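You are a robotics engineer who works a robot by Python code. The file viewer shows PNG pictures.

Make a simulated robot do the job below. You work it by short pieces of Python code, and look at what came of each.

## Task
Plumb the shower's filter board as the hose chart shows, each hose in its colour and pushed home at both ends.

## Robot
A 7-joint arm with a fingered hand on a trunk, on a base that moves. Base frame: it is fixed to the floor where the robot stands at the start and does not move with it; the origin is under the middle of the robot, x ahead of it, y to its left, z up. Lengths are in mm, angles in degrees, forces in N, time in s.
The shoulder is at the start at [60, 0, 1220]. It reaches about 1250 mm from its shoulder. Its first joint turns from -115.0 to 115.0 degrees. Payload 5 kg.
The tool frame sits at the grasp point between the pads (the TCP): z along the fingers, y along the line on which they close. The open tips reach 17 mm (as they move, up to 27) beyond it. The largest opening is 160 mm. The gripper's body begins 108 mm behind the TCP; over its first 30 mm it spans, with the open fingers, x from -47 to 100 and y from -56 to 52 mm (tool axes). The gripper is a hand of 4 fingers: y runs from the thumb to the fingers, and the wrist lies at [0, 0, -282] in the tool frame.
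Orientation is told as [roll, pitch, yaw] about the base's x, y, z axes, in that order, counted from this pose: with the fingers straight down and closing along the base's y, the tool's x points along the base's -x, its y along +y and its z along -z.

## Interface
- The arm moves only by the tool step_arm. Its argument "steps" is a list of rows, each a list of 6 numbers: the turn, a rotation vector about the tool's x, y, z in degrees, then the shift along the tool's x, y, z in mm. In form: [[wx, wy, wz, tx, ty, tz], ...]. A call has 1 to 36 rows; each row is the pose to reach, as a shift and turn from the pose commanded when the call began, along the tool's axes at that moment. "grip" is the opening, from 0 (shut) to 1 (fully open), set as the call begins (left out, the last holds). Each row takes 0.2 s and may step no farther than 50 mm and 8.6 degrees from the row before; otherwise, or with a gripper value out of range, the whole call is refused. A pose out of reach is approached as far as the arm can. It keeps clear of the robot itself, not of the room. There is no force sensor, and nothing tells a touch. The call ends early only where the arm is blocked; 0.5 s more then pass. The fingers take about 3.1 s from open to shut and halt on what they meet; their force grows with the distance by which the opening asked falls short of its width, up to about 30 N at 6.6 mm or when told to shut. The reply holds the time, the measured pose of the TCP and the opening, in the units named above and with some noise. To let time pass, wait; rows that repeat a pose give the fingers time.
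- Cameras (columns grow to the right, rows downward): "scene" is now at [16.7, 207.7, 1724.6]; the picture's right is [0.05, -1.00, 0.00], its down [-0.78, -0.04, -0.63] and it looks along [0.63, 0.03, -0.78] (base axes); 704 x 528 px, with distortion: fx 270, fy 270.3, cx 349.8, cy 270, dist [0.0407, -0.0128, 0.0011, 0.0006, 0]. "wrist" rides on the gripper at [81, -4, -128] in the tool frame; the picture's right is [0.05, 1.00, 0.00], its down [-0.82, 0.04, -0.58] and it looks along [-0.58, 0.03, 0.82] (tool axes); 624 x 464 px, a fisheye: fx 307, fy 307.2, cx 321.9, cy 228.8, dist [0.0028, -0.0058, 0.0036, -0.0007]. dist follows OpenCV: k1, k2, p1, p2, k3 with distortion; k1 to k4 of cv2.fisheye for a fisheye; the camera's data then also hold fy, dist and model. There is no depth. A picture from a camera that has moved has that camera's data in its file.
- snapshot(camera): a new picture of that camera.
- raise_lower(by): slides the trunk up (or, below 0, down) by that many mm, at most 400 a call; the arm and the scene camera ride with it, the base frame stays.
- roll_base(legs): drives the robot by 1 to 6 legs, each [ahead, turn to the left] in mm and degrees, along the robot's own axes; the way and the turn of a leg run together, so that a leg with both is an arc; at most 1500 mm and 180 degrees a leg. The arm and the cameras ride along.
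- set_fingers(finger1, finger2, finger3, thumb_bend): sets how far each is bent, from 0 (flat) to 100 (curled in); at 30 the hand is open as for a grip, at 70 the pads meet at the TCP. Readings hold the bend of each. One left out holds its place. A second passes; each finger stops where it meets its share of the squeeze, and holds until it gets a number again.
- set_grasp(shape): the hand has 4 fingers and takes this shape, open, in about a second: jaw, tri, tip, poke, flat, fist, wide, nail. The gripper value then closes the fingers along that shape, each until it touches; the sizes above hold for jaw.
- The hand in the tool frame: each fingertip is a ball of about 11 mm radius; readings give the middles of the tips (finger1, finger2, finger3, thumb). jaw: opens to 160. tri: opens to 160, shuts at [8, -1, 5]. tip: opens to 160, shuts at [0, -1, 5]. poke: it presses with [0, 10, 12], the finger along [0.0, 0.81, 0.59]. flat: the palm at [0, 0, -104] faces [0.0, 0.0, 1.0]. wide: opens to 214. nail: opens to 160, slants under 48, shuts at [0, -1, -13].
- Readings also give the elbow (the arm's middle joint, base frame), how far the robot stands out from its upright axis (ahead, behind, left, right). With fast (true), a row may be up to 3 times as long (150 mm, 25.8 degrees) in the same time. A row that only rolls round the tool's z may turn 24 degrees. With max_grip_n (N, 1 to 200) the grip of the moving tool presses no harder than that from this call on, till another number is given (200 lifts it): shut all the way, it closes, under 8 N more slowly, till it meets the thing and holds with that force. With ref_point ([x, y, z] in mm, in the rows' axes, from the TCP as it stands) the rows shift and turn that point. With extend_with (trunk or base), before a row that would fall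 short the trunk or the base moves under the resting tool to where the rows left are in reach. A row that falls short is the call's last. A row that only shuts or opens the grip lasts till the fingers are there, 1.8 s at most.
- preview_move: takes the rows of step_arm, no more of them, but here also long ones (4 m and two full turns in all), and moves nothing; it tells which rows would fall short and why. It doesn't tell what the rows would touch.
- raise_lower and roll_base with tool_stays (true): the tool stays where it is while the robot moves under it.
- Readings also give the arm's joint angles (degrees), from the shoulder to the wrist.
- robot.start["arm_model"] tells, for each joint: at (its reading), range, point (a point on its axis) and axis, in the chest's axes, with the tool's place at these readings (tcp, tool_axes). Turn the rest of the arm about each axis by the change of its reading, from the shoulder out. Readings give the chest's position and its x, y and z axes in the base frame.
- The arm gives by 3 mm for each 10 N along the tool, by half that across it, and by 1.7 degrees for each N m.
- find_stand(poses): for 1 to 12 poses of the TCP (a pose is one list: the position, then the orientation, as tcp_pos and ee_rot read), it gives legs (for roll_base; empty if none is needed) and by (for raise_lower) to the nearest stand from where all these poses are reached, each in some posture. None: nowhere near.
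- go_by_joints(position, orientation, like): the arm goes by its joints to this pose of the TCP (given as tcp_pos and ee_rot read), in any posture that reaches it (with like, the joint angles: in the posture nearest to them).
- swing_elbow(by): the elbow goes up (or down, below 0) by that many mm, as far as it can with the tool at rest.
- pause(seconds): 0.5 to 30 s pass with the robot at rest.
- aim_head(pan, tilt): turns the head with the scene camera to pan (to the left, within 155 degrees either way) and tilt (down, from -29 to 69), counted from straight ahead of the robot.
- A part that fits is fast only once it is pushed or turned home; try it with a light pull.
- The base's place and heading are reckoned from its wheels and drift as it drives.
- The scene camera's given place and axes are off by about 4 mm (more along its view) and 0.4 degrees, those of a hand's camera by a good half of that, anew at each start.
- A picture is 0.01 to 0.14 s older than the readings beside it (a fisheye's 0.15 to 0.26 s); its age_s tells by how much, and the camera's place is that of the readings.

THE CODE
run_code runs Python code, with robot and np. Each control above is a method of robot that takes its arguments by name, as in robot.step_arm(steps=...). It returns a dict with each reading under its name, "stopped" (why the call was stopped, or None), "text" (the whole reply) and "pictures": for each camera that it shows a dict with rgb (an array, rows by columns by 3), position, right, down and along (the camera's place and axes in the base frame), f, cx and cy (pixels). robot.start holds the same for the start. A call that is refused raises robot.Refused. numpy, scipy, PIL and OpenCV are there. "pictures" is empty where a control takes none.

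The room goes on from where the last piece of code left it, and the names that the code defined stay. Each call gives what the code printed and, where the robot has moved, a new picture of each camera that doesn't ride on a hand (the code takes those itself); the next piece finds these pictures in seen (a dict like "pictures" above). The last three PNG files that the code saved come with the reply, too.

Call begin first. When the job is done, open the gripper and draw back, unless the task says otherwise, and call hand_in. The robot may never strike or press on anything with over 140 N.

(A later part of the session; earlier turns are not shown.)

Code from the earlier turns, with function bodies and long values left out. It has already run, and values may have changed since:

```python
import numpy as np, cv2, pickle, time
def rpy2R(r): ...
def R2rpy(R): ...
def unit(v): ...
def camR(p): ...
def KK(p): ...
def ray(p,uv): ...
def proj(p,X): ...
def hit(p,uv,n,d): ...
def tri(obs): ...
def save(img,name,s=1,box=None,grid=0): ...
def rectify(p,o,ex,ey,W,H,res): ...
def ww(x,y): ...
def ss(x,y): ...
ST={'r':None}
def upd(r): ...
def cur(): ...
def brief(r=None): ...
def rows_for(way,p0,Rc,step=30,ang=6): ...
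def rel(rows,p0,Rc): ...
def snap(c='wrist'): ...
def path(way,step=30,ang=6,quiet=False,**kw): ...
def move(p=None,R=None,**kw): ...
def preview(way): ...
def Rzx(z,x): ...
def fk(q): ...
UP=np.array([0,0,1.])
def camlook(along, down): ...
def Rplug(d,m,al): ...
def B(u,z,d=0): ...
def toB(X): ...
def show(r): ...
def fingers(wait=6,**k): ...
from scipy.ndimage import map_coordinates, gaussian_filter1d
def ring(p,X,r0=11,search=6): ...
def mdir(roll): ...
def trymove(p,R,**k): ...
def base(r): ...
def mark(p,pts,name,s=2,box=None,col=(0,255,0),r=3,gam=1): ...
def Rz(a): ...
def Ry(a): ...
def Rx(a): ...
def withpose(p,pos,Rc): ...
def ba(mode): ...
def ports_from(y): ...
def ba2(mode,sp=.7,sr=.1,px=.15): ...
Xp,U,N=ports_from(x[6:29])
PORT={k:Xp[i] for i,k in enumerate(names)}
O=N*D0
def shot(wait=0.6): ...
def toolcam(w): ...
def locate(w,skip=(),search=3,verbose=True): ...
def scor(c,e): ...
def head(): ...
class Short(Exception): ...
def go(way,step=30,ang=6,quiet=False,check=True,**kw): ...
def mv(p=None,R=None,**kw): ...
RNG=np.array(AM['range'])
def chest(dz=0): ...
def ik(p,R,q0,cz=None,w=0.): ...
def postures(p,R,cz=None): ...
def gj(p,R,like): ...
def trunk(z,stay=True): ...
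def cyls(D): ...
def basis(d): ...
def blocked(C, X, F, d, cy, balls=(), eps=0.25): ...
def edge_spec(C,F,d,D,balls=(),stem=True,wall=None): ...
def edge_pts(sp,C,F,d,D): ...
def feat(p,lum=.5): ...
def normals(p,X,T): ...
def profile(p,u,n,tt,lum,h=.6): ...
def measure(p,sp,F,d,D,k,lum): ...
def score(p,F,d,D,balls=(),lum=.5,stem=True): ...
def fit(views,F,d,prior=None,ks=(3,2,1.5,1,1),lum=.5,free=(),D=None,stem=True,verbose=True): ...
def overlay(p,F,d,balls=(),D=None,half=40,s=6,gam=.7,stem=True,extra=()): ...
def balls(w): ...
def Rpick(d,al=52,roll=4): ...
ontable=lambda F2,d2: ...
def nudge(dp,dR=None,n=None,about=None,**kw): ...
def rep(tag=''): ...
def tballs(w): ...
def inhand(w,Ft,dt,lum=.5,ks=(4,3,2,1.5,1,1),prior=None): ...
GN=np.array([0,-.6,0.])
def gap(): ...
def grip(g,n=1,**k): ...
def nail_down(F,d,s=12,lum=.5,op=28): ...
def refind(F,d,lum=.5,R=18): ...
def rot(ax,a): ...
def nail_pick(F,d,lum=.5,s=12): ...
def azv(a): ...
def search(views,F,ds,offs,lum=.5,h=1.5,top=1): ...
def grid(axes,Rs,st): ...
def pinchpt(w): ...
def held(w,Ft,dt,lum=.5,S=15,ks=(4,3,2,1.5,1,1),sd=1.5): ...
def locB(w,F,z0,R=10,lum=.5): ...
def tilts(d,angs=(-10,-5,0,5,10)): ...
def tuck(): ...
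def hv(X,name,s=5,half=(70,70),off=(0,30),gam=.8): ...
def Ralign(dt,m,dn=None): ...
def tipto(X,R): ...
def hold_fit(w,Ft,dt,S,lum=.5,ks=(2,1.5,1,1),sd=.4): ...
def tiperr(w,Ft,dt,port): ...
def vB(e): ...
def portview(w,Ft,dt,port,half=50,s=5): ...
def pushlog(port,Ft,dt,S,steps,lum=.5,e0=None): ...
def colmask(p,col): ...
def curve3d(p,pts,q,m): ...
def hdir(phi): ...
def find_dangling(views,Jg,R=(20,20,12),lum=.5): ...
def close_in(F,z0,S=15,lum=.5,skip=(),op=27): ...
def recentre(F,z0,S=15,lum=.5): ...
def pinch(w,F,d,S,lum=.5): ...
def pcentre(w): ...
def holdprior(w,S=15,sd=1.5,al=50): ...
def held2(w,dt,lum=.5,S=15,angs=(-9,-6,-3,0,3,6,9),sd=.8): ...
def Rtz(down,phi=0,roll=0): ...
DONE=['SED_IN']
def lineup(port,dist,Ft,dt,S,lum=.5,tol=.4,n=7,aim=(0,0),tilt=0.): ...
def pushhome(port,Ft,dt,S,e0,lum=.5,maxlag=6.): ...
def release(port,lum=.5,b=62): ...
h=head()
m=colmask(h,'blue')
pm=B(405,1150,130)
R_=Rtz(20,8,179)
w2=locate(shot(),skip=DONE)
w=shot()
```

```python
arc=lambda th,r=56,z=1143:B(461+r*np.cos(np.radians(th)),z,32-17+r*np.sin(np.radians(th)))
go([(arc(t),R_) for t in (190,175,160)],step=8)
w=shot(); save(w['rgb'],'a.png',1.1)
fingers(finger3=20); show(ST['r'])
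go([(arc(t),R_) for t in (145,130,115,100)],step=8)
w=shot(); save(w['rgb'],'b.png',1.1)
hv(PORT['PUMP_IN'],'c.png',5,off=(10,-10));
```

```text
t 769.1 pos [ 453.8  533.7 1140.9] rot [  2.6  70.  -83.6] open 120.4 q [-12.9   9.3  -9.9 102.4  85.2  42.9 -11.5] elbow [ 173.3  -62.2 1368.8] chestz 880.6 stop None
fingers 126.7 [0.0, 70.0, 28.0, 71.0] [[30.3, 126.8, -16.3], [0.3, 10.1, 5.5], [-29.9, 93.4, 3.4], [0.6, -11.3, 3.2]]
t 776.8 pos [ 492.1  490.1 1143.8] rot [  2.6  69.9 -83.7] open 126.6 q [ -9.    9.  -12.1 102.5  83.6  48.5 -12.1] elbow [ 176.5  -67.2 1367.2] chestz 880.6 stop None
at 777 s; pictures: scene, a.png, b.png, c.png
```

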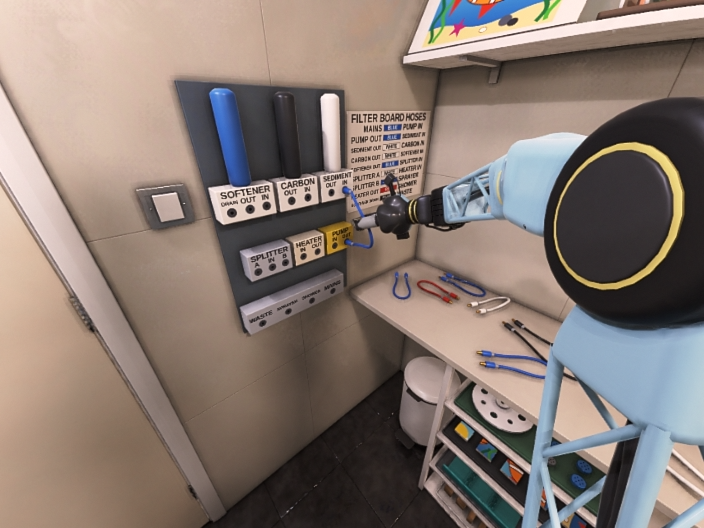

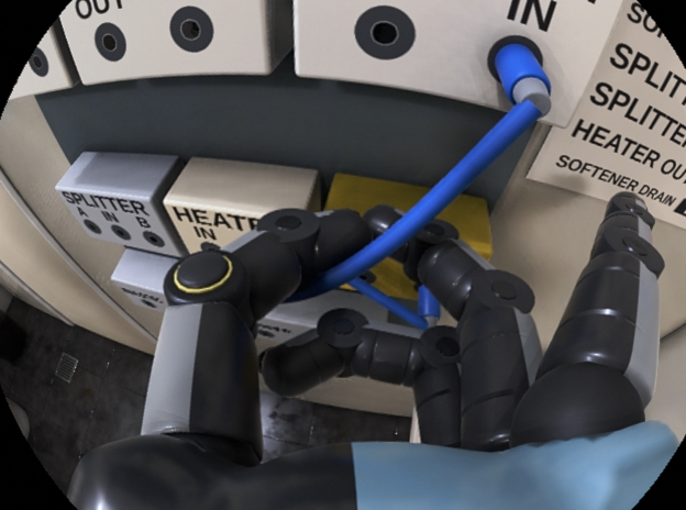

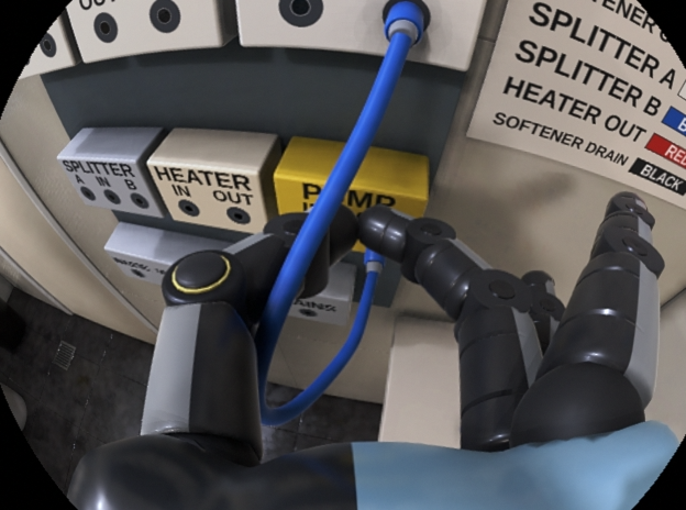

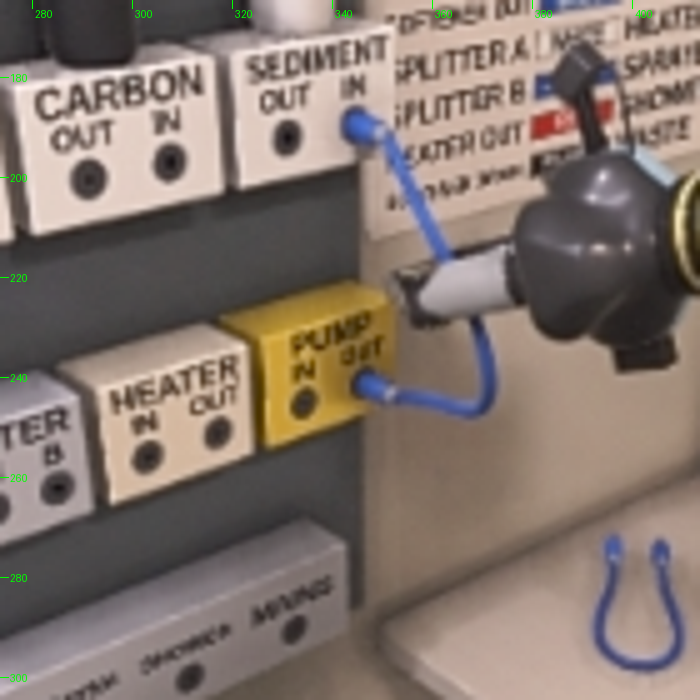

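```python
go([(B(490,1143,62),R_),(B(520,1143,45),R_),(B(538,1143,22),R_)],step=8)
w=shot(); save(w['rgb'],'a.png',1.1)
fingers(finger2=50,thumb_bend=50)
go([(B(525,1143,60),R_),(B(500,1150,150),R_)],step=15)
w=shot(); save(w['rgb'],'b.png',1.3)
hv(PORT['PUMP_IN'],'c.png',5,off=(10,-10));
```

```text
t 780.6 pos [ 580.9  534.6 1142.1] rot [  2.6  69.9 -83.7] open 126.6 q [ -5.4  19.8 -12.8  88.1  82.1  53.3  -8.1] elbow [ 242.8   -7.9 1335.8] chestz 880.6 stop None
t 786.1 pos [ 533.7  408.8 1150.1] rot [  2.7  70.  -83.6] open 167.3 q [ -1.9   6.4 -14.  104.9  81.   56.7 -13.7] elbow [ 173.5  -95.4 1372.3] chestz 880.6 stop None
at 787 s; pictures: scene, a.png, b.png, c.png
```

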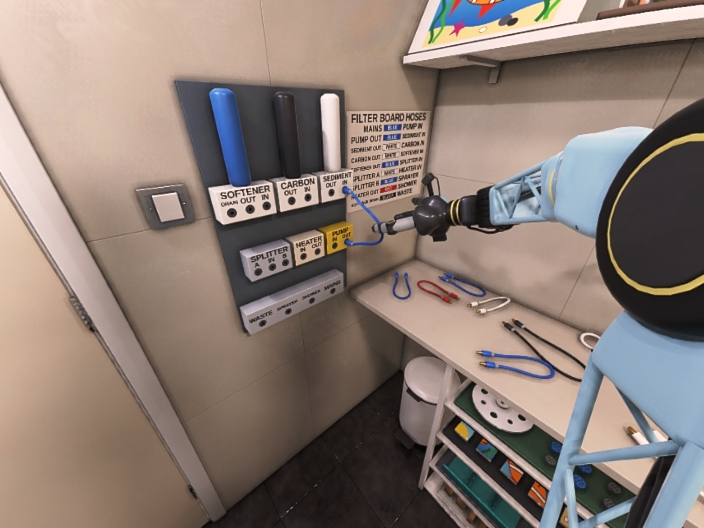

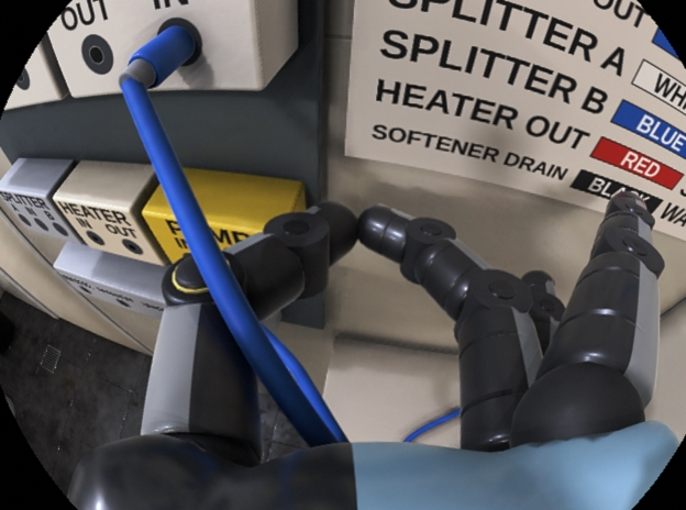

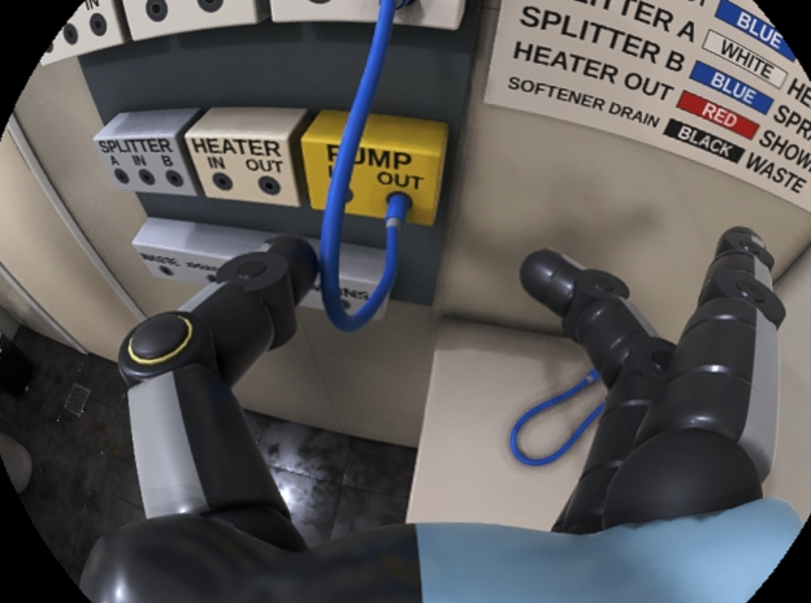

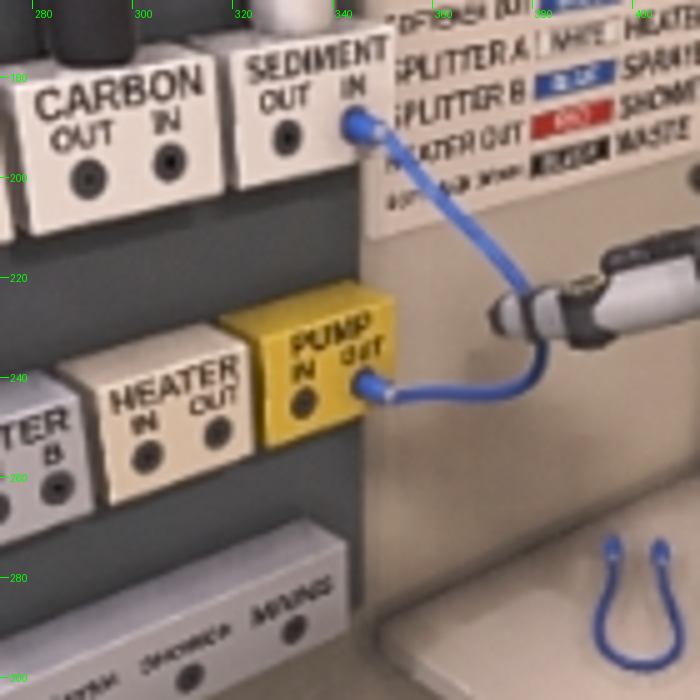

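```python
from scipy.ndimage import distance_transform_edt, maximum_filter
def ridge(m):
    dt_=distance_transform_edt(m)-distance_transform_edt(~m); return cv2.GaussianBlur(dt_.astype(np.float32),(0,0),.8)
def hose3d(p,q,col,zs,ur,dr,mk=None):
    """for each height z, the (u,d) where both pictures show the hose"""
    a=ridge((mk or colmask)(p,col)); b=ridge((mk or colmask)(q,col)); out=[]
    uu,dd=np.meshgrid(np.arange(*ur,1.),np.arange(*dr,1.))
    for z in zs:
        X=O+uu[...,None]*U+z*UP-dd[...,None]*N; s=0
        for pic,r in ((p,a),(q,b)):
            uv=proj(pic,X); v=map_coordinates(r,[uv[...,1],uv[...,0]],order=1,cval=-20)
            s=s+np.minimum(v*np.linalg.norm(X-pic['position'],axis=-1)/pic['f'],4)
        pk=(s==maximum_filter(s,9))&(s>2); 
        L=sorted([(round(float(s[i,j]),1),int(uu[i,j]),int(dd[i,j])) for i,j in zip(*np.nonzero(pk))],reverse=True)[:3]
        print(z,L)
w=locate(shot(),skip=DONE); h=head()
hose3d(w,h,'blue',range(1040,1210,15),(400,570),(0,160))
```

```text
ports 6 corr [-0.37 -1.18 -0.87 -0.   -0.03 -0.  ] res 0.051
1040 [(4.1, 467, 5)]
1055 [(7.9, 461, 13), (5.3, 467, 47)]
1070 [(7.1, 429, 51), (5.2, 475, 90), (5.0, 474, 98)]
1085 [(5.3, 444, 110), (4.1, 471, 129), (2.2, 428, 98)]
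1100 [(3.2, 462, 147)]
1115 []
1130 []
1145 [(2.1, 485, 115)]
1160 [(5.8, 462, 139)]
1175 [(5.2, 461, 111)]
1190 [(6.6, 461, 77)]
1205 [(6.1, 460, 52)]
at 787 s; pictures: scene
```

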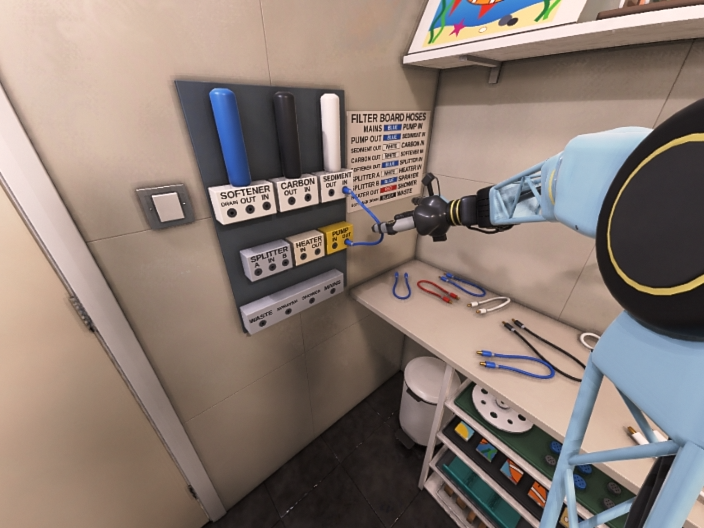

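```python
go([(B(490,1150,215),R_)],step=15)
upd(robot.pause(seconds=2))
w=locate(shot(),skip=DONE); h=head()
hose3d(w,h,'blue',range(1025,1210,15),(400,570),(0,190))
save(w['rgb'],'b.png',1.3)
hv(PORT['PUMP_IN'],'c.png',5,off=(10,-10));
```

```text
t 788.7 pos [ 518.6  345.1 1149.6] rot [  2.9  70.1 -83.4] open 167.3 q [  0.6   1.3 -15.9 111.   79.6  60.1 -15.9] elbow [ 148.  -131.3 1378.6] chestz 880.6 stop None
ports 4 corr [ 0.07 -0.53 -0.92 -0.07 -0.02  0.01] res 0.022
1025 []
1040 [(7.6, 466, 0)]
1055 [(8.0, 461, 13), (8.0, 461, 12), (8.0, 460, 13)]
1070 [(7.6, 428, 43)]
1085 [(6.1, 417, 61)]
1100 []
1115 []
1130 []
1145 []
1160 []
1175 [(5.1, 400, 9)]
1190 [(8.0, 422, 17), (8.0, 421, 21), (8.0, 421, 20)]
1205 [(4.2, 433, 40)]
at 791 s; pictures: scene, b.png, c.png
```

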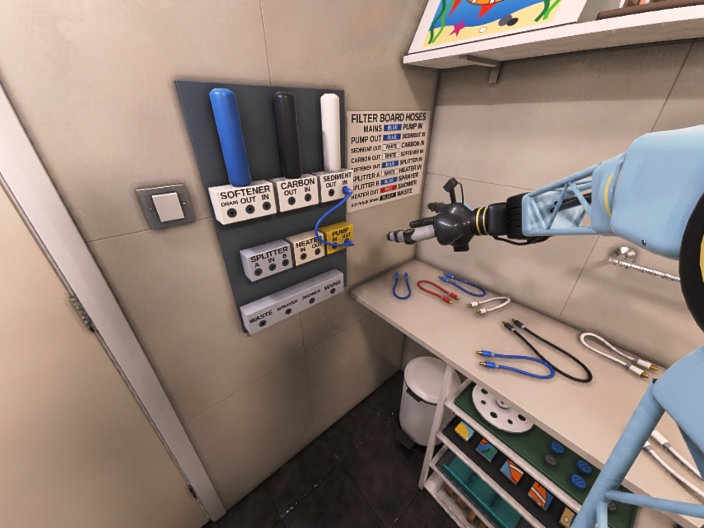

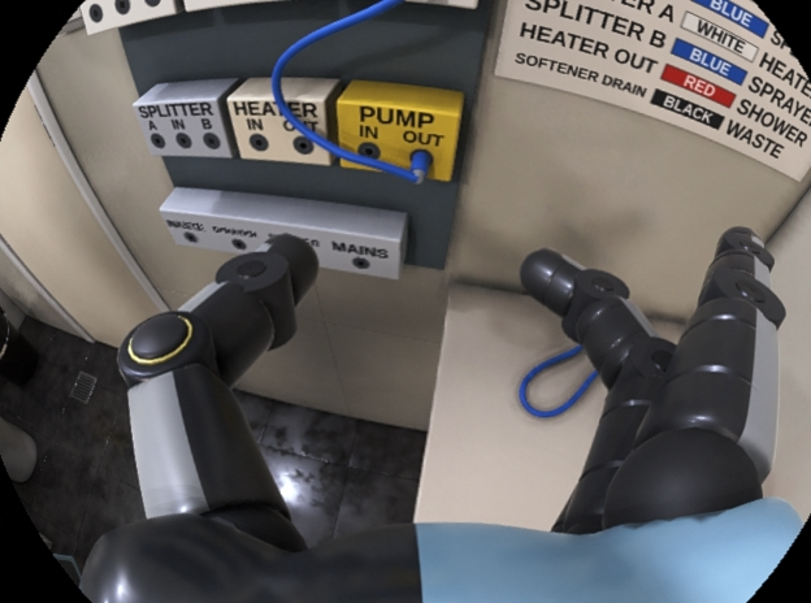

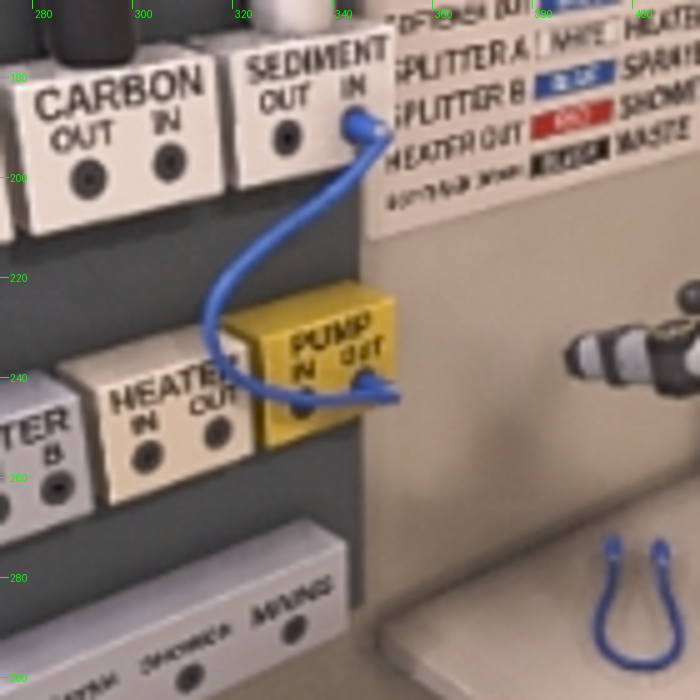

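```python
go([(B(360,1135,150),R_)],step=25)
w2=locate(shot(),skip=DONE); h=head()
hose3d(w2,w,'blue',range(1070,1200,12),(300,470),(0,150))
save(w2['rgb'],'b.png',1.3)
```

```text
t 793.0 pos [ 396.4  419.6 1134.6] rot [  2.9  70.  -83.5] open 167.3 q [ -7.4  -4.3  -6.9 118.7  85.6  44.  -16. ] elbow [ 108.1 -159.5 1380.6] chestz 880.6 stop None
ports 6 corr [-1.1  -0.49 -0.54 -0.05 -0.   -0.02] res 0.064
1070 [(7.7, 379, 23), (7.2, 448, 50), (7.0, 390, 30)]
1082 [(8.0, 373, 32), (7.2, 356, 16), (7.1, 401, 50)]
1094 [(7.4, 349, 21), (7.0, 375, 47), (6.9, 357, 30)]
1106 [(6.6, 340, 19), (6.5, 344, 25), (5.9, 433, 88)]
1118 [(6.7, 336, 15), (5.3, 415, 97), (4.3, 426, 101)]
1130 [(7.3, 337, 15), (5.3, 421, 113)]
1142 [(8.0, 342, 20), (8.0, 342, 19), (8.0, 342, 18)]
1154 [(8.0, 354, 13), (8.0, 354, 12), (8.0, 354, 11)]
1166 [(8.0, 372, 15), (8.0, 372, 14), (8.0, 371, 19)]
1178 [(8.0, 398, 14), (8.0, 397, 15), (8.0, 396, 18)]
1190 [(8.0, 422, 17), (8.0, 422, 16), (8.0, 421, 21)]
at 794 s; pictures: scene, b.png
```

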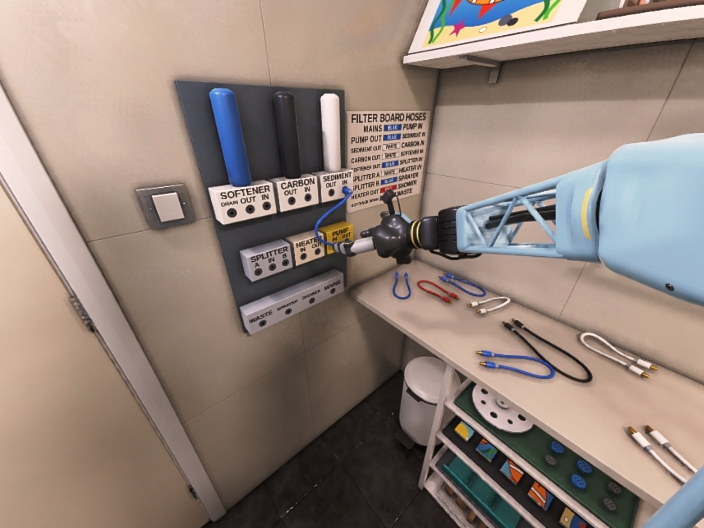

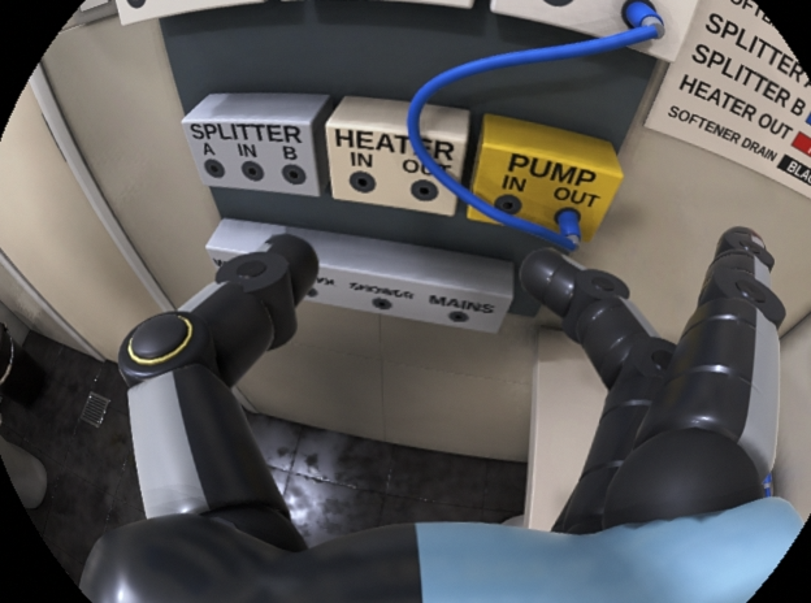

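```python
fingers(finger2=57,thumb_bend=57); tuck()
go([(B(345,1127,60),R_),(B(338,1124,-6),R_)],step=15)
fingers(finger2=70,thumb_bend=70); show(ST['r'])
w=shot(); save(w['rgb'],'a.png',1.)
def arc(th,r=122,z=1124):
    du=np.interp(th,[0,60,120,180],[5,18,12,0]); dd=np.interp(th,[-10,20,60,120,180],[44,40,30,22,20])
    return B(461+du+r*np.cos(np.radians(th)),z,32-dd+r*np.sin(np.radians(th)))
go([(arc(t),R_) for t in range(180,85,-10)],step=12)
w=shot(); save(w['rgb'],'b.png',1.)
go([(arc(t),R_) for t in range(80,-11,-10)],step=12)
w=shot(); save(w['rgb'],'c.png',1.)
```

```text
fingers 156.0 [0.0, 56.0, 99.0, 56.0] [[30.3, 126.8, -16.3], [0.4, 38.1, 6.1], [-30.0, -25.1, -49.4], [0.1, -41.8, 4.3]]
t 803.1 pos [ 383.   579.8 1125.2] rot [  2.8  70.  -84. ] open 156.0 q [-13.3   9.1  -0.7 104.5  89.4  33.  -13.8] elbow [ 163.   -55.2 1366.6] chestz 880.6 stop None
fingers 128.7 [0.0, 70.0, 100.0, 70.0] [[30.3, 126.8, -16.3], [-0.2, 9.1, 5.5], [-29.7, -24.7, -52.9], [0.2, -12.4, 3.4]]
t 809.8 pos [ 511.8  432.7 1123.8] rot [  2.6  69.9 -83.6] open 128.6 q [ -1.3   7.1  -9.6 107.5  84.   52.9 -17.1] elbow [ 178.3  -89.  1372.4] chestz 880.6 stop None
t 814.9 pos [ 635.4  586.  1124.3] rot [  2.7  69.9 -83.5] open 128.6 q [ -3.9  29.  -12.2  76.3  81.8  54.3  -5.1] elbow [ 290.2   45.  1294.2] chestz 883.3 stop None
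at 815 s; pictures: scene, a.png, b.png, c.png
```

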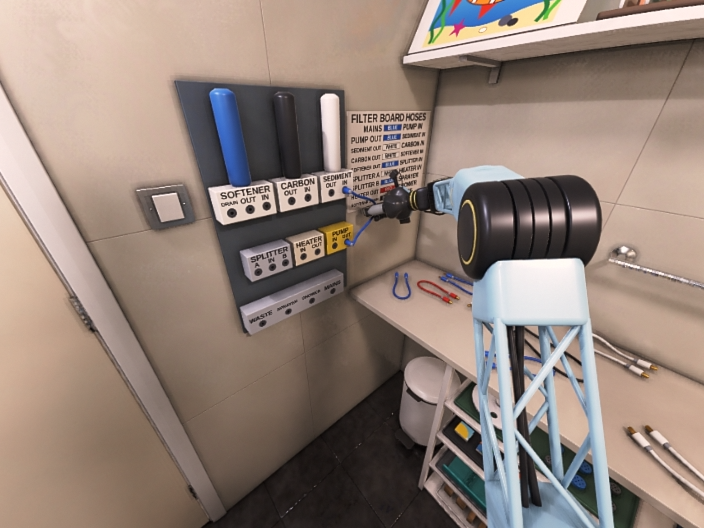

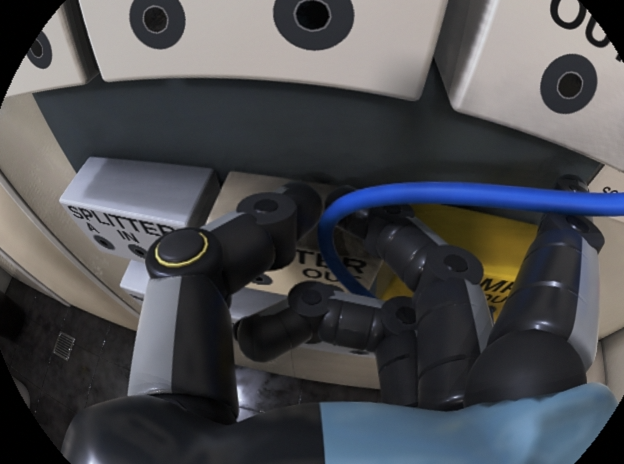

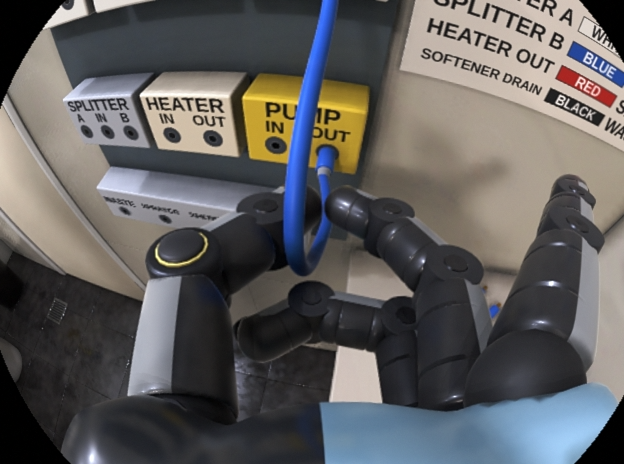

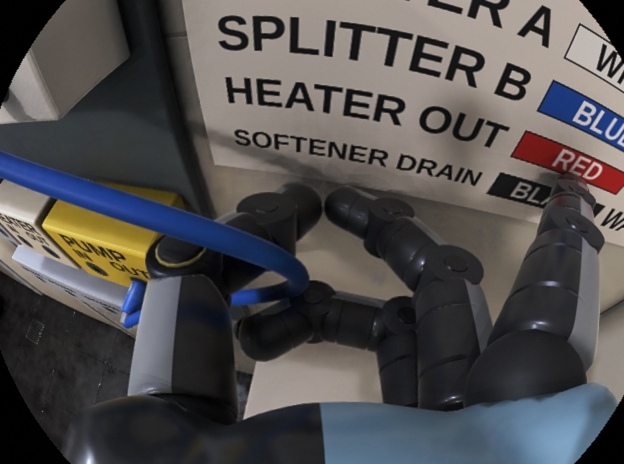

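```python
fingers(finger2=56,thumb_bend=54)
p0=cur()[0]
go([(p0-R_[:,2]*70,R_),(B(560,1160,150),R_)],step=15)
for i in range(2):
    upd(robot.pause(seconds=2)); w=shot(); save(w['rgb'],'ab'[i]+'.png',1.)
w=locate(w,skip=DONE); h=head(); hose3d(w,h,'blue',range(1070,1200,18),(460,600),(-60,150))
```

```text
t 821.1 pos [ 594.8  403.  1160.8] rot [  2.8  70.  -83.5] open 159.4 q [  1.3  11.8 -15.9  97.1  80.1  62.1 -11.9] elbow [ 211.4  -69.8 1363. ] chestz 883.5 stop None
ports 2 corr [-0.53 -0.74 -0.54 -0.03 -0.01  0.06] res 0.023
1070 [(5.3, 485, 45), (5.1, 478, 48), (5.0, 503, 39)]
1088 [(3.4, 483, 67), (2.5, 523, 55)]
1106 [(3.6, 574, 56), (2.1, 560, 64)]
1124 [(4.1, 582, 61), (3.5, 543, 87)]
1142 [(3.2, 530, 107), (2.9, 523, 110), (2.6, 581, 63)]
1160 [(2.9, 513, 124)]
1178 [(3.3, 535, 48)]
1196 [(4.1, 494, 37)]
at 826 s; pictures: scene, a.png, b.png
```

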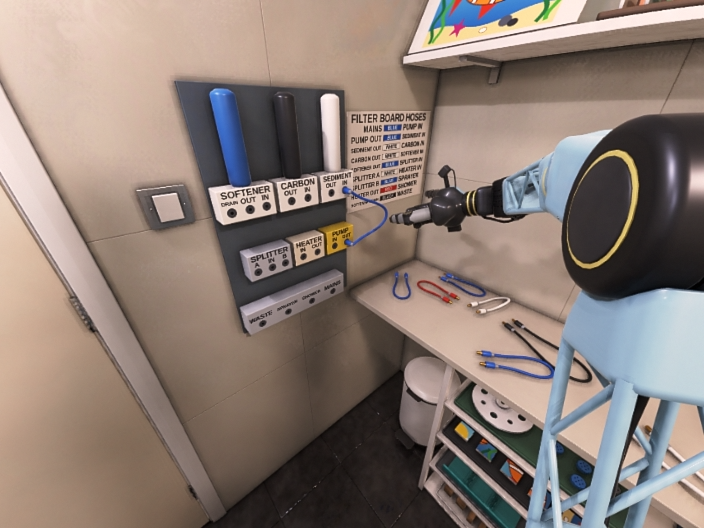

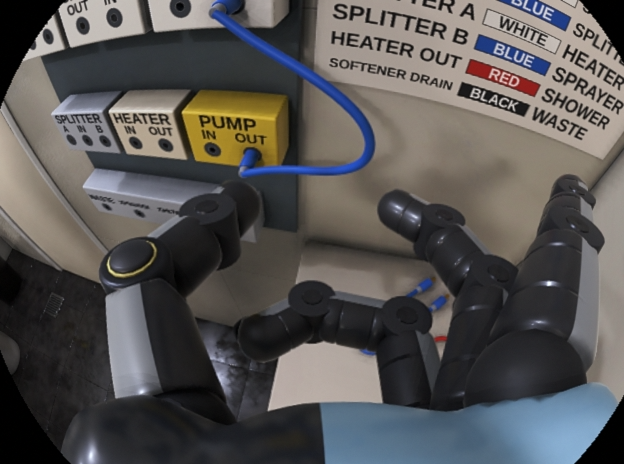

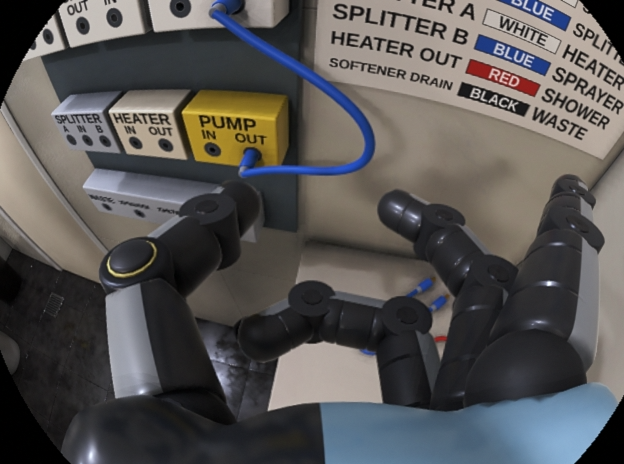

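```python
fingers(finger2=70,thumb_bend=70)
go([(B(584,1128,110),R_),(B(586,1128,50),R_),(B(576,1128,-5),R_)],step=10)
go([(B(576,1140,60),R_),(B(540,1160,170),R_)],step=25)
upd(robot.pause(seconds=2)); w=shot(); save(w['rgb'],'a.png',1.)
h=head()
im=rectify(h,[1000,620,804],[0,-1,0],[-1,0,0],1050,540,1.); save(im,'b.png',1.3)
```

```text
t 832.3 pos [ 622.   558.  1127.8] rot [  2.4  69.8 -84.1] open 128.7 q [ -4.5  25.4 -13.4  81.8  82.7  54.4  -7.3] elbow [ 272.2   26.5 1314.6] chestz 883.2 stop None
t 834.4 pos [ 571.8  386.  1159.9] rot [  2.7  69.9 -84.1] open 128.6 q [  1.4   8.4 -15.3 101.3  79.6  61.  -12.6] elbow [ 191.9  -89.1 1367.1] chestz 883.2 stop None
at 837 s; pictures: scene, a.png, b.png
```

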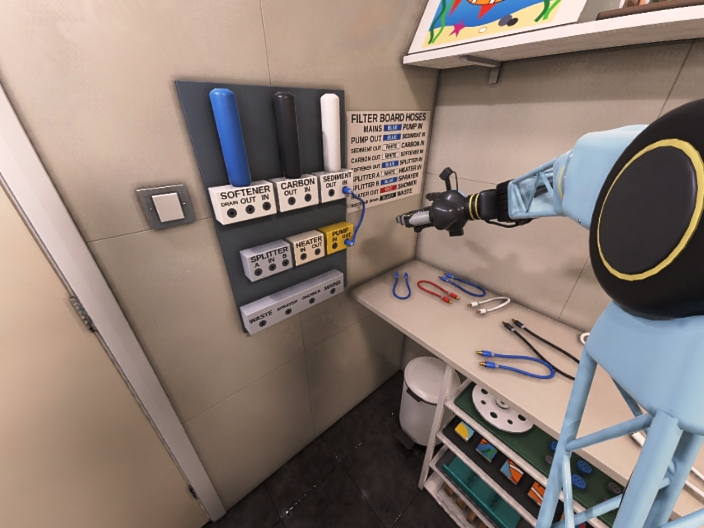

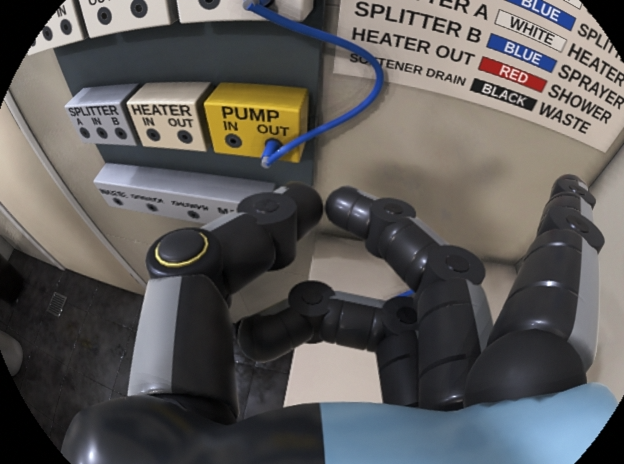

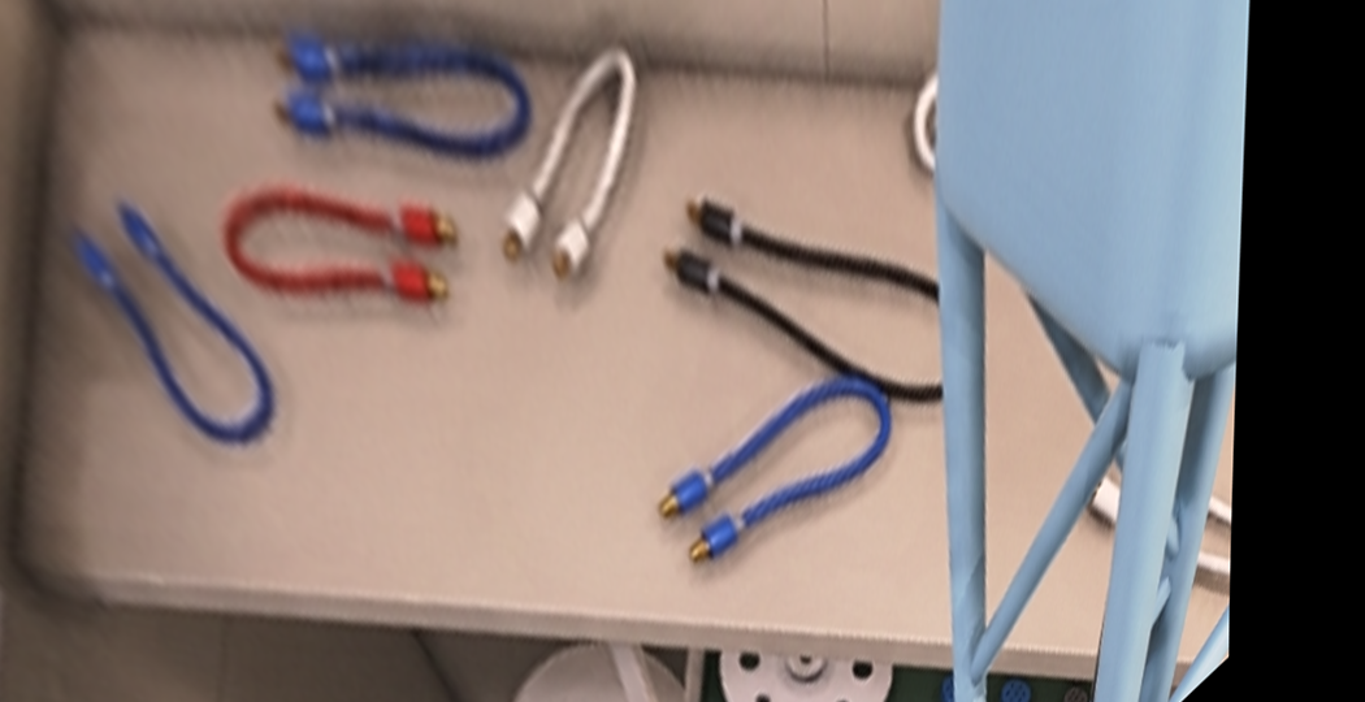

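```python
print(RNG.T, robot.start['chest position'])
def pp(tag,p,R,cz=960):
    print(tag); [print('   ',q.round(0)) for q in postures(np.array(p,float),R,cz)]
pp('blue4',[580,70,850],Rpick(azv(124),90,0))
pp('carry',[700,280,1050],Rpick(azv(180),90,0))
pp('carry150',[700,280,1050],Rpick(azv(150),90,0))
pp('edge',B(495,790,280),Rplug(-UP,-azv(0),45))
pp('red',[821,294,850],Rpick(azv(-90),90,0))
```

```text
[[-112.  -18. -147.    2. -164. -115. -172.]
 [ 112.  155.  147.  147.  164.  115.  172.]] [-0.1, 0.7, 1219.8]
blue4
    [  54.   20.   40.  119.  -17.   47. -172.]
    [-16.  20. -41. 119.  18.  47. 155.]
    [-38.  37. -74. 119.  43.  58. 132.]
    [  2.  17. -21. 119.   8.  45. 164.]
    [  68.   26.   59.  119.  -30.   50. -161.]
    [ 20.  16.   1. 119.  -0.  45. 172.]
    [  78.   40.   78.  119.  -47.   60. -145.]
carry
    [ -8.  32. -28.  71.  15.  81. 117.]
    [ -30.   55.  -86.   71. -124.  -98.  -87.]
    [ 27.  32.  31.  71. 164. -81. -43.]
    [-22.  39. -56.  71.  31.  85. 106.]
    [  6.  30.  -5.  71.   3.  80. 125.]
    [ 20.  31.  18.  71.  -9.  80. 132.]
    [ -15.   35.  -41.   71. -158.  -82.  -68.]
    [ 33.  34.  41.  71. -22.  82. 141.]
carry150
    [  47.   52.   81.   71.  -51.   95. -172.]
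    [-11.  33. -34.  71.  18.  81. 145.]
    [ -30.   58.  -90.   71. -121. -100.  -59.]
    [-24.  42. -62.  71.  36.  87. 133.]
    [  2.  30. -10.  71.   5.  80. 153.]
    [ 16.  30.  12.  71.  -6.  80. 160.]
    [ 30.  33.  35.  71. -18.  82. 169.]
edge
    [ -47.   31.  -34.  129.  -80.   24. -129.]
    [-71.  50. -67. 129.  30.   7. 129.]
    [ -64.   40.  -56.  129.  -57.   10. -147.]
    [-29.  27. -12. 129.  93. -34.  53.]
    [-69.  46. -62. 129. 164.  -6.  -6.]
    [-75.  58. -74. 129.  68.  14.  94.]
    [-69.  46. -63. 129. -14.   6. 172.]
    [ -24.   26.   -7.  129.  -88.   37. -127.]
    [-11.  27.   9. 129.  90. -43.  53.]
    [  -3.   27.   18.  129.  -92.   47. -127.]
    [  9.  30.  32. 129.  86. -53.  53.]
red
    [ -4.  54. -36.  61.  30.  73.  17.]
    [10. 49. -6. 61.  5. 70. 30.]
    [-13.  62. -62.  61.  52.  82.   7.]
    [  -2.   52.  -30.   61. -155.  -72. -161.]
    [ 25.  51.  24.  61. -20.  71.  43.]
    [ 32.  55.  40.  61. -33.  74.  49.]
    [  43.   73.   82.   61.  109.  -92. -117.]
at 837 s; pictures: none, as the robot has not moved
```

```python
upd(robot.set_grasp(shape='nail'))
trunk(960,stay=False)
def Rn(d,roll=0):
    """hand straight down, camera on the nose side, fingers on the right of the nose direction"""
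    return Rpick(-np.array(d),90,roll)
d=azv(124)
gj(np.array([610,90,1000.]),Rn(d),[20,10,0,110,0,60,-9])
mv([600,82,890],Rn(d))
SWIVEL[0]=False
def findplug(w,c,d,lum=.5,R=14,das=(-12,-6,0,6,12)):
    az=np.degrees(np.arctan2(d[1],d[0])); F=np.r_[c[:2],808]+11.6*unit(d)
    b=search([(w,balls(w))],F,[azv(az+a) for a in das],grid(np.eye(3)[:2],[R,R],[1.5,1.5]),lum=lum)
    F,d,_=fit([(w,balls(w))],b[1],b[2],prior=ontable,lum=lum,ks=(3,2,1,1)); print('   score %.1f az %.1f'%(b[0],np.degrees(np.arctan2(d[1],d[0])))); return F,d
w=shot(); Fr,dr=findplug(w,[615,91],d); Fl,dl=findplug(w,[581,66],d)
save(w['rgb'],'a.png',1.4); save(np.hstack([overlay(w,Fr,dr,balls(w)),overlay(w,Fl,dl,balls(w))]),'b.png')
```

```text
t 839.4 pos [ 572.1  386.  1235.9] rot [  2.6  69.9 -84.2] open 159.9 q [ -0.6   8.6 -17.5 101.4  79.9  61.3 -12.8] elbow [ 188.2  -90.  1447.2] chestz 957.8 stop None
t 842.9 pos [ 611.5   89.6 1001. ] rot [  0.    0.1 -56. ] open 159.9 q [ 18.   10.6  -1.2 104.8   0.4  64.7  -8.2] elbow [ 220.2  -99.1 1442.2] chestz 957.5 stop None
t 844.1 pos [598.5  80.6 887.8] rot [ -0.1   0.1 -56. ] open 159.9 q [ 18.   15.   -1.5 114.5   0.6  50.7  -8.6] elbow [ 252.1  -83.9 1427.4] chestz 957.6 stop None
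fit F [611.05 101.36 807.43] d [-0.573, 0.82, 0.017] n 140 med px 0.237 {}
   score 7.9 az 124.9
fit F [577.48  78.1  807.41] d [-0.549, 0.835, 0.01] n 140 med px 0.173 {}
   score 7.6 az 123.3
at 845 s; pictures: scene, a.png, b.png
```

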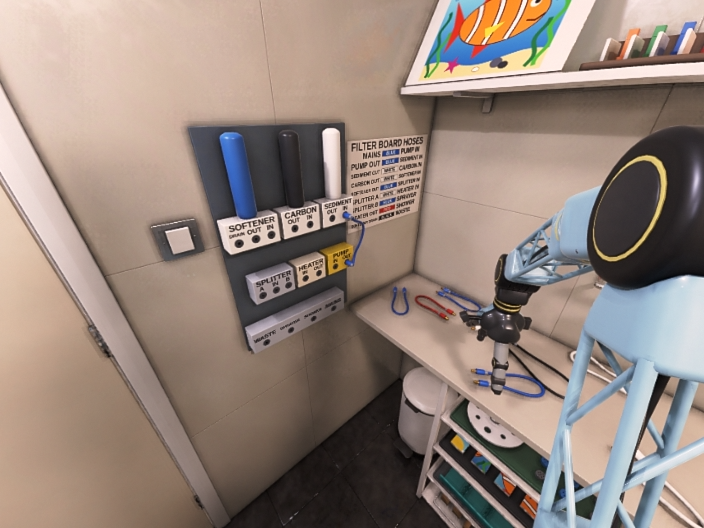

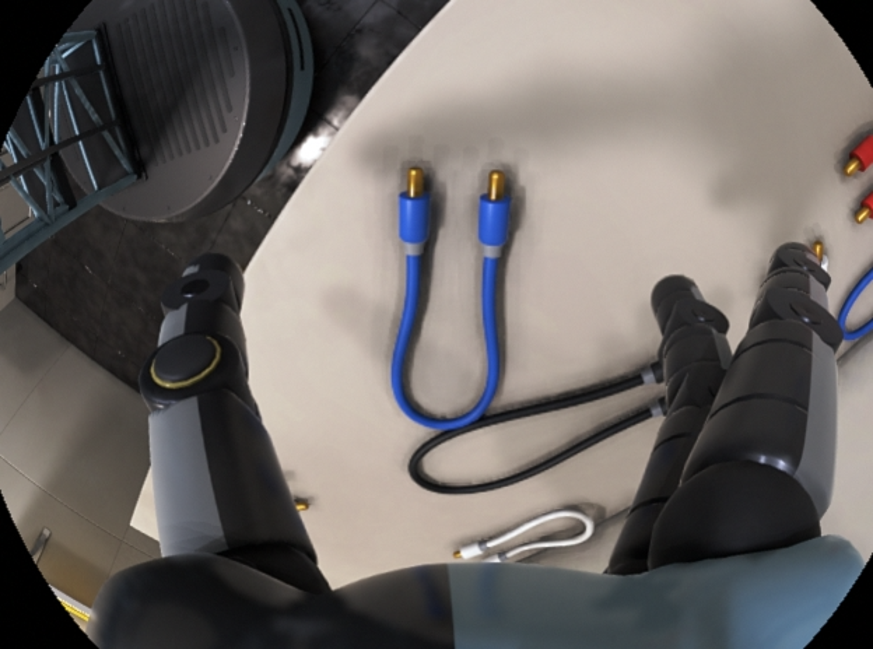

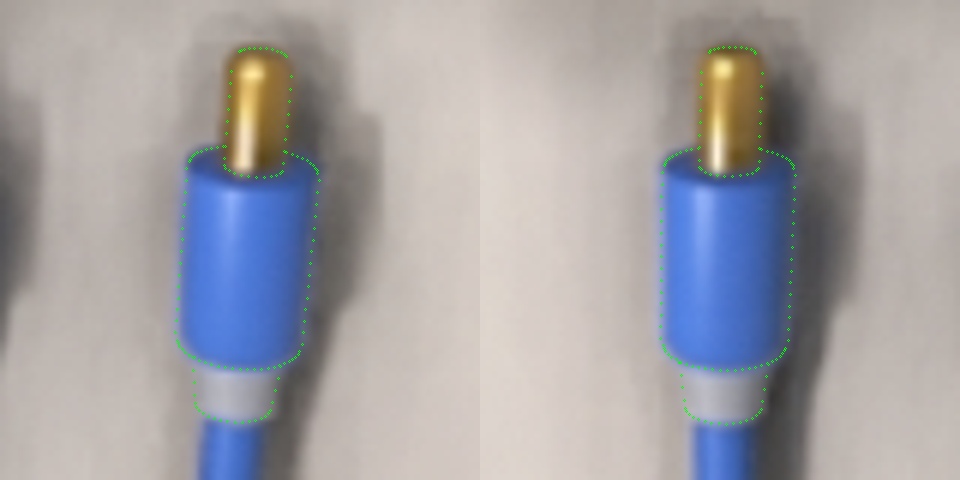

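```python
def separate(Fr,dr,Fl,dl,push=26,roll=5,d=None):
    d=unit((dr+dl)*[1,1,0]) if d is None else d; left=np.cross(UP,d); R=Rn(d,roll)
    c=(Fr-11*dr+Fl-11*dl)/2; th=np.array(ST['r']['fingertips'][3])
    c[2]=845; mv(c-R@th,R,step=25,quiet=True)
    w=shot(); t=w['tcp']+w['R']@w['tips'][3]; c[2]=815.5
    nudge(c-t,n=4); w=shot(); t=w['tcp']+w['R']@w['tips'][3]; print('thumb',t,'want',c); im=w['rgb']
    nudge(left*push,n=5); nudge(-left*np.sign(push)*4); nudge(UP*30,n=2)
    return im
show(ST['r'])
im=separate(Fr,dr,Fl,dl)
mv(np.r_[(Fr-12*dr)[:2],870],Rn(dr))
w=shot(); Fr,dr=findplug(w,Fr-11.6*dr,dr)
save(np.hstack([im,w['rgb']]),'a.png',1.1)
```

```text
nail 159.9 [0.0, 30.0, 2.0, 30.0] [[30.8, 124.6, -15.5], [0.4, 90.0, 7.1], [-29.5, 123.8, -15.2], [0.4, -92.1, 4.2]]
thumb [599.82  80.22 814.7 ] want [600.44  80.62 815.5 ]
t 851.9 pos [618.7  91.  871.3] rot [  0.1  -0.2 -54.8] open 159.9 q [ 18.   18.2  -1.5 112.3   0.5  49.5  -9.8] elbow [ 277.7  -70.7 1421.1] chestz 957.5 stop None
fit F [610.58 102.35 807.47] d [-0.562, 0.827, 0.015] n 140 med px 0.217 {}
   score 7.5 az 124.2
at 852 s; pictures: scene, a.png
```

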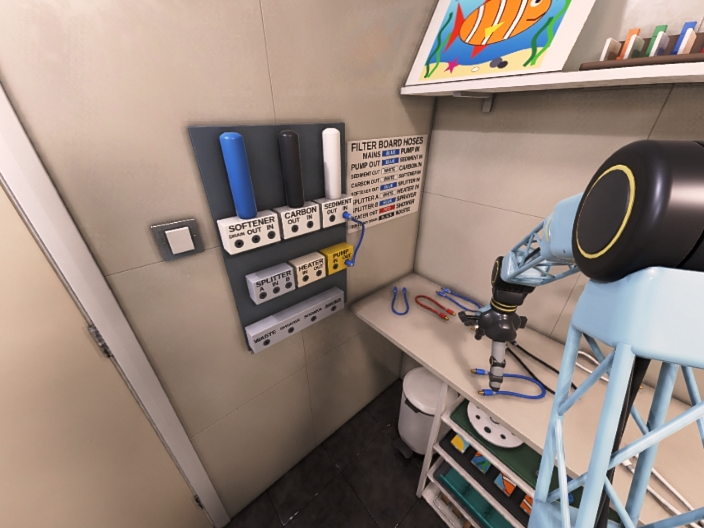

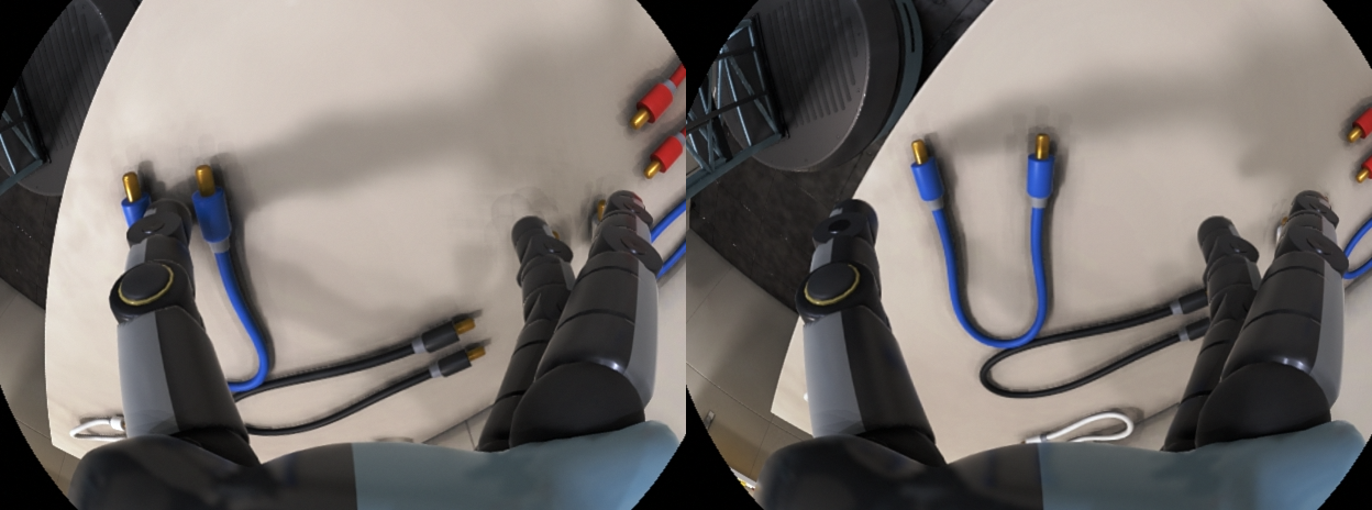

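```python
def nail_pick2(F,d,lum=.5,s=12,op=28,roll=0):
    grip(op/160,3,max_grip_n=200); upd(robot.pause(seconds=.8))
    Rg=Rn(d,roll); c=F-s*d; c[2]=825
    mv(c-Rg@GN,Rg,step=20,quiet=True)
    w=shot(); F,d,_=fit([(w,balls(w))],F,d,prior=ontable,lum=lum,ks=(4,3,2,1,1))
    c=F-s*d; c[2]=804
    nudge(c-(w['tcp']+w['R']@GN),n=3); w=shot()
    c[2]=798.3
    nudge(c-(w['tcp']+w['R']@GN),n=2); w=rep(); im=w['rgb']
    grip(0,max_grip_n=5); upd(robot.pause(seconds=.5))
    nudge([0,0,6]); grip(0,2,max_grip_n=18); nudge([0,0,10],n=2); w=shot(); show(ST['r'])
    save(np.hstack([im,w['rgb']]),'a.png',1.1)
    if gap()<27: raise Short('lost')
    return inhand(w,np.array([s,-1.5,-10.3]),np.array([1.,0,.0]),lum=lum)
Fn,dn_=nail_pick2(Fr,dr)
```

```text
fit F [610.29 103.36 808.04] d [-0.575, 0.818, 0.006] n 138 med px 0.22 {}
 pinch [619.27  93.99 794.03] f2 [639.82 108.68 811.56] th [597.99  80.03 812.7 ] f1 814.2 [0.0, 69.0, 2.0, 54.0]
nail 8.5 [25.0, 74.0, 26.0, 57.0] [[30.4, 95.4, 3.2], [0.1, 12.4, -12.1], [-29.9, 96.0, 4.9], [-0.5, -19.2, -14.4]]
fit F [ 12.41  -2.1  -11.85] d [0.997, 0.01, -0.074] n 104 med px 0.167 {}
at 865 s; pictures: scene, a.png
```

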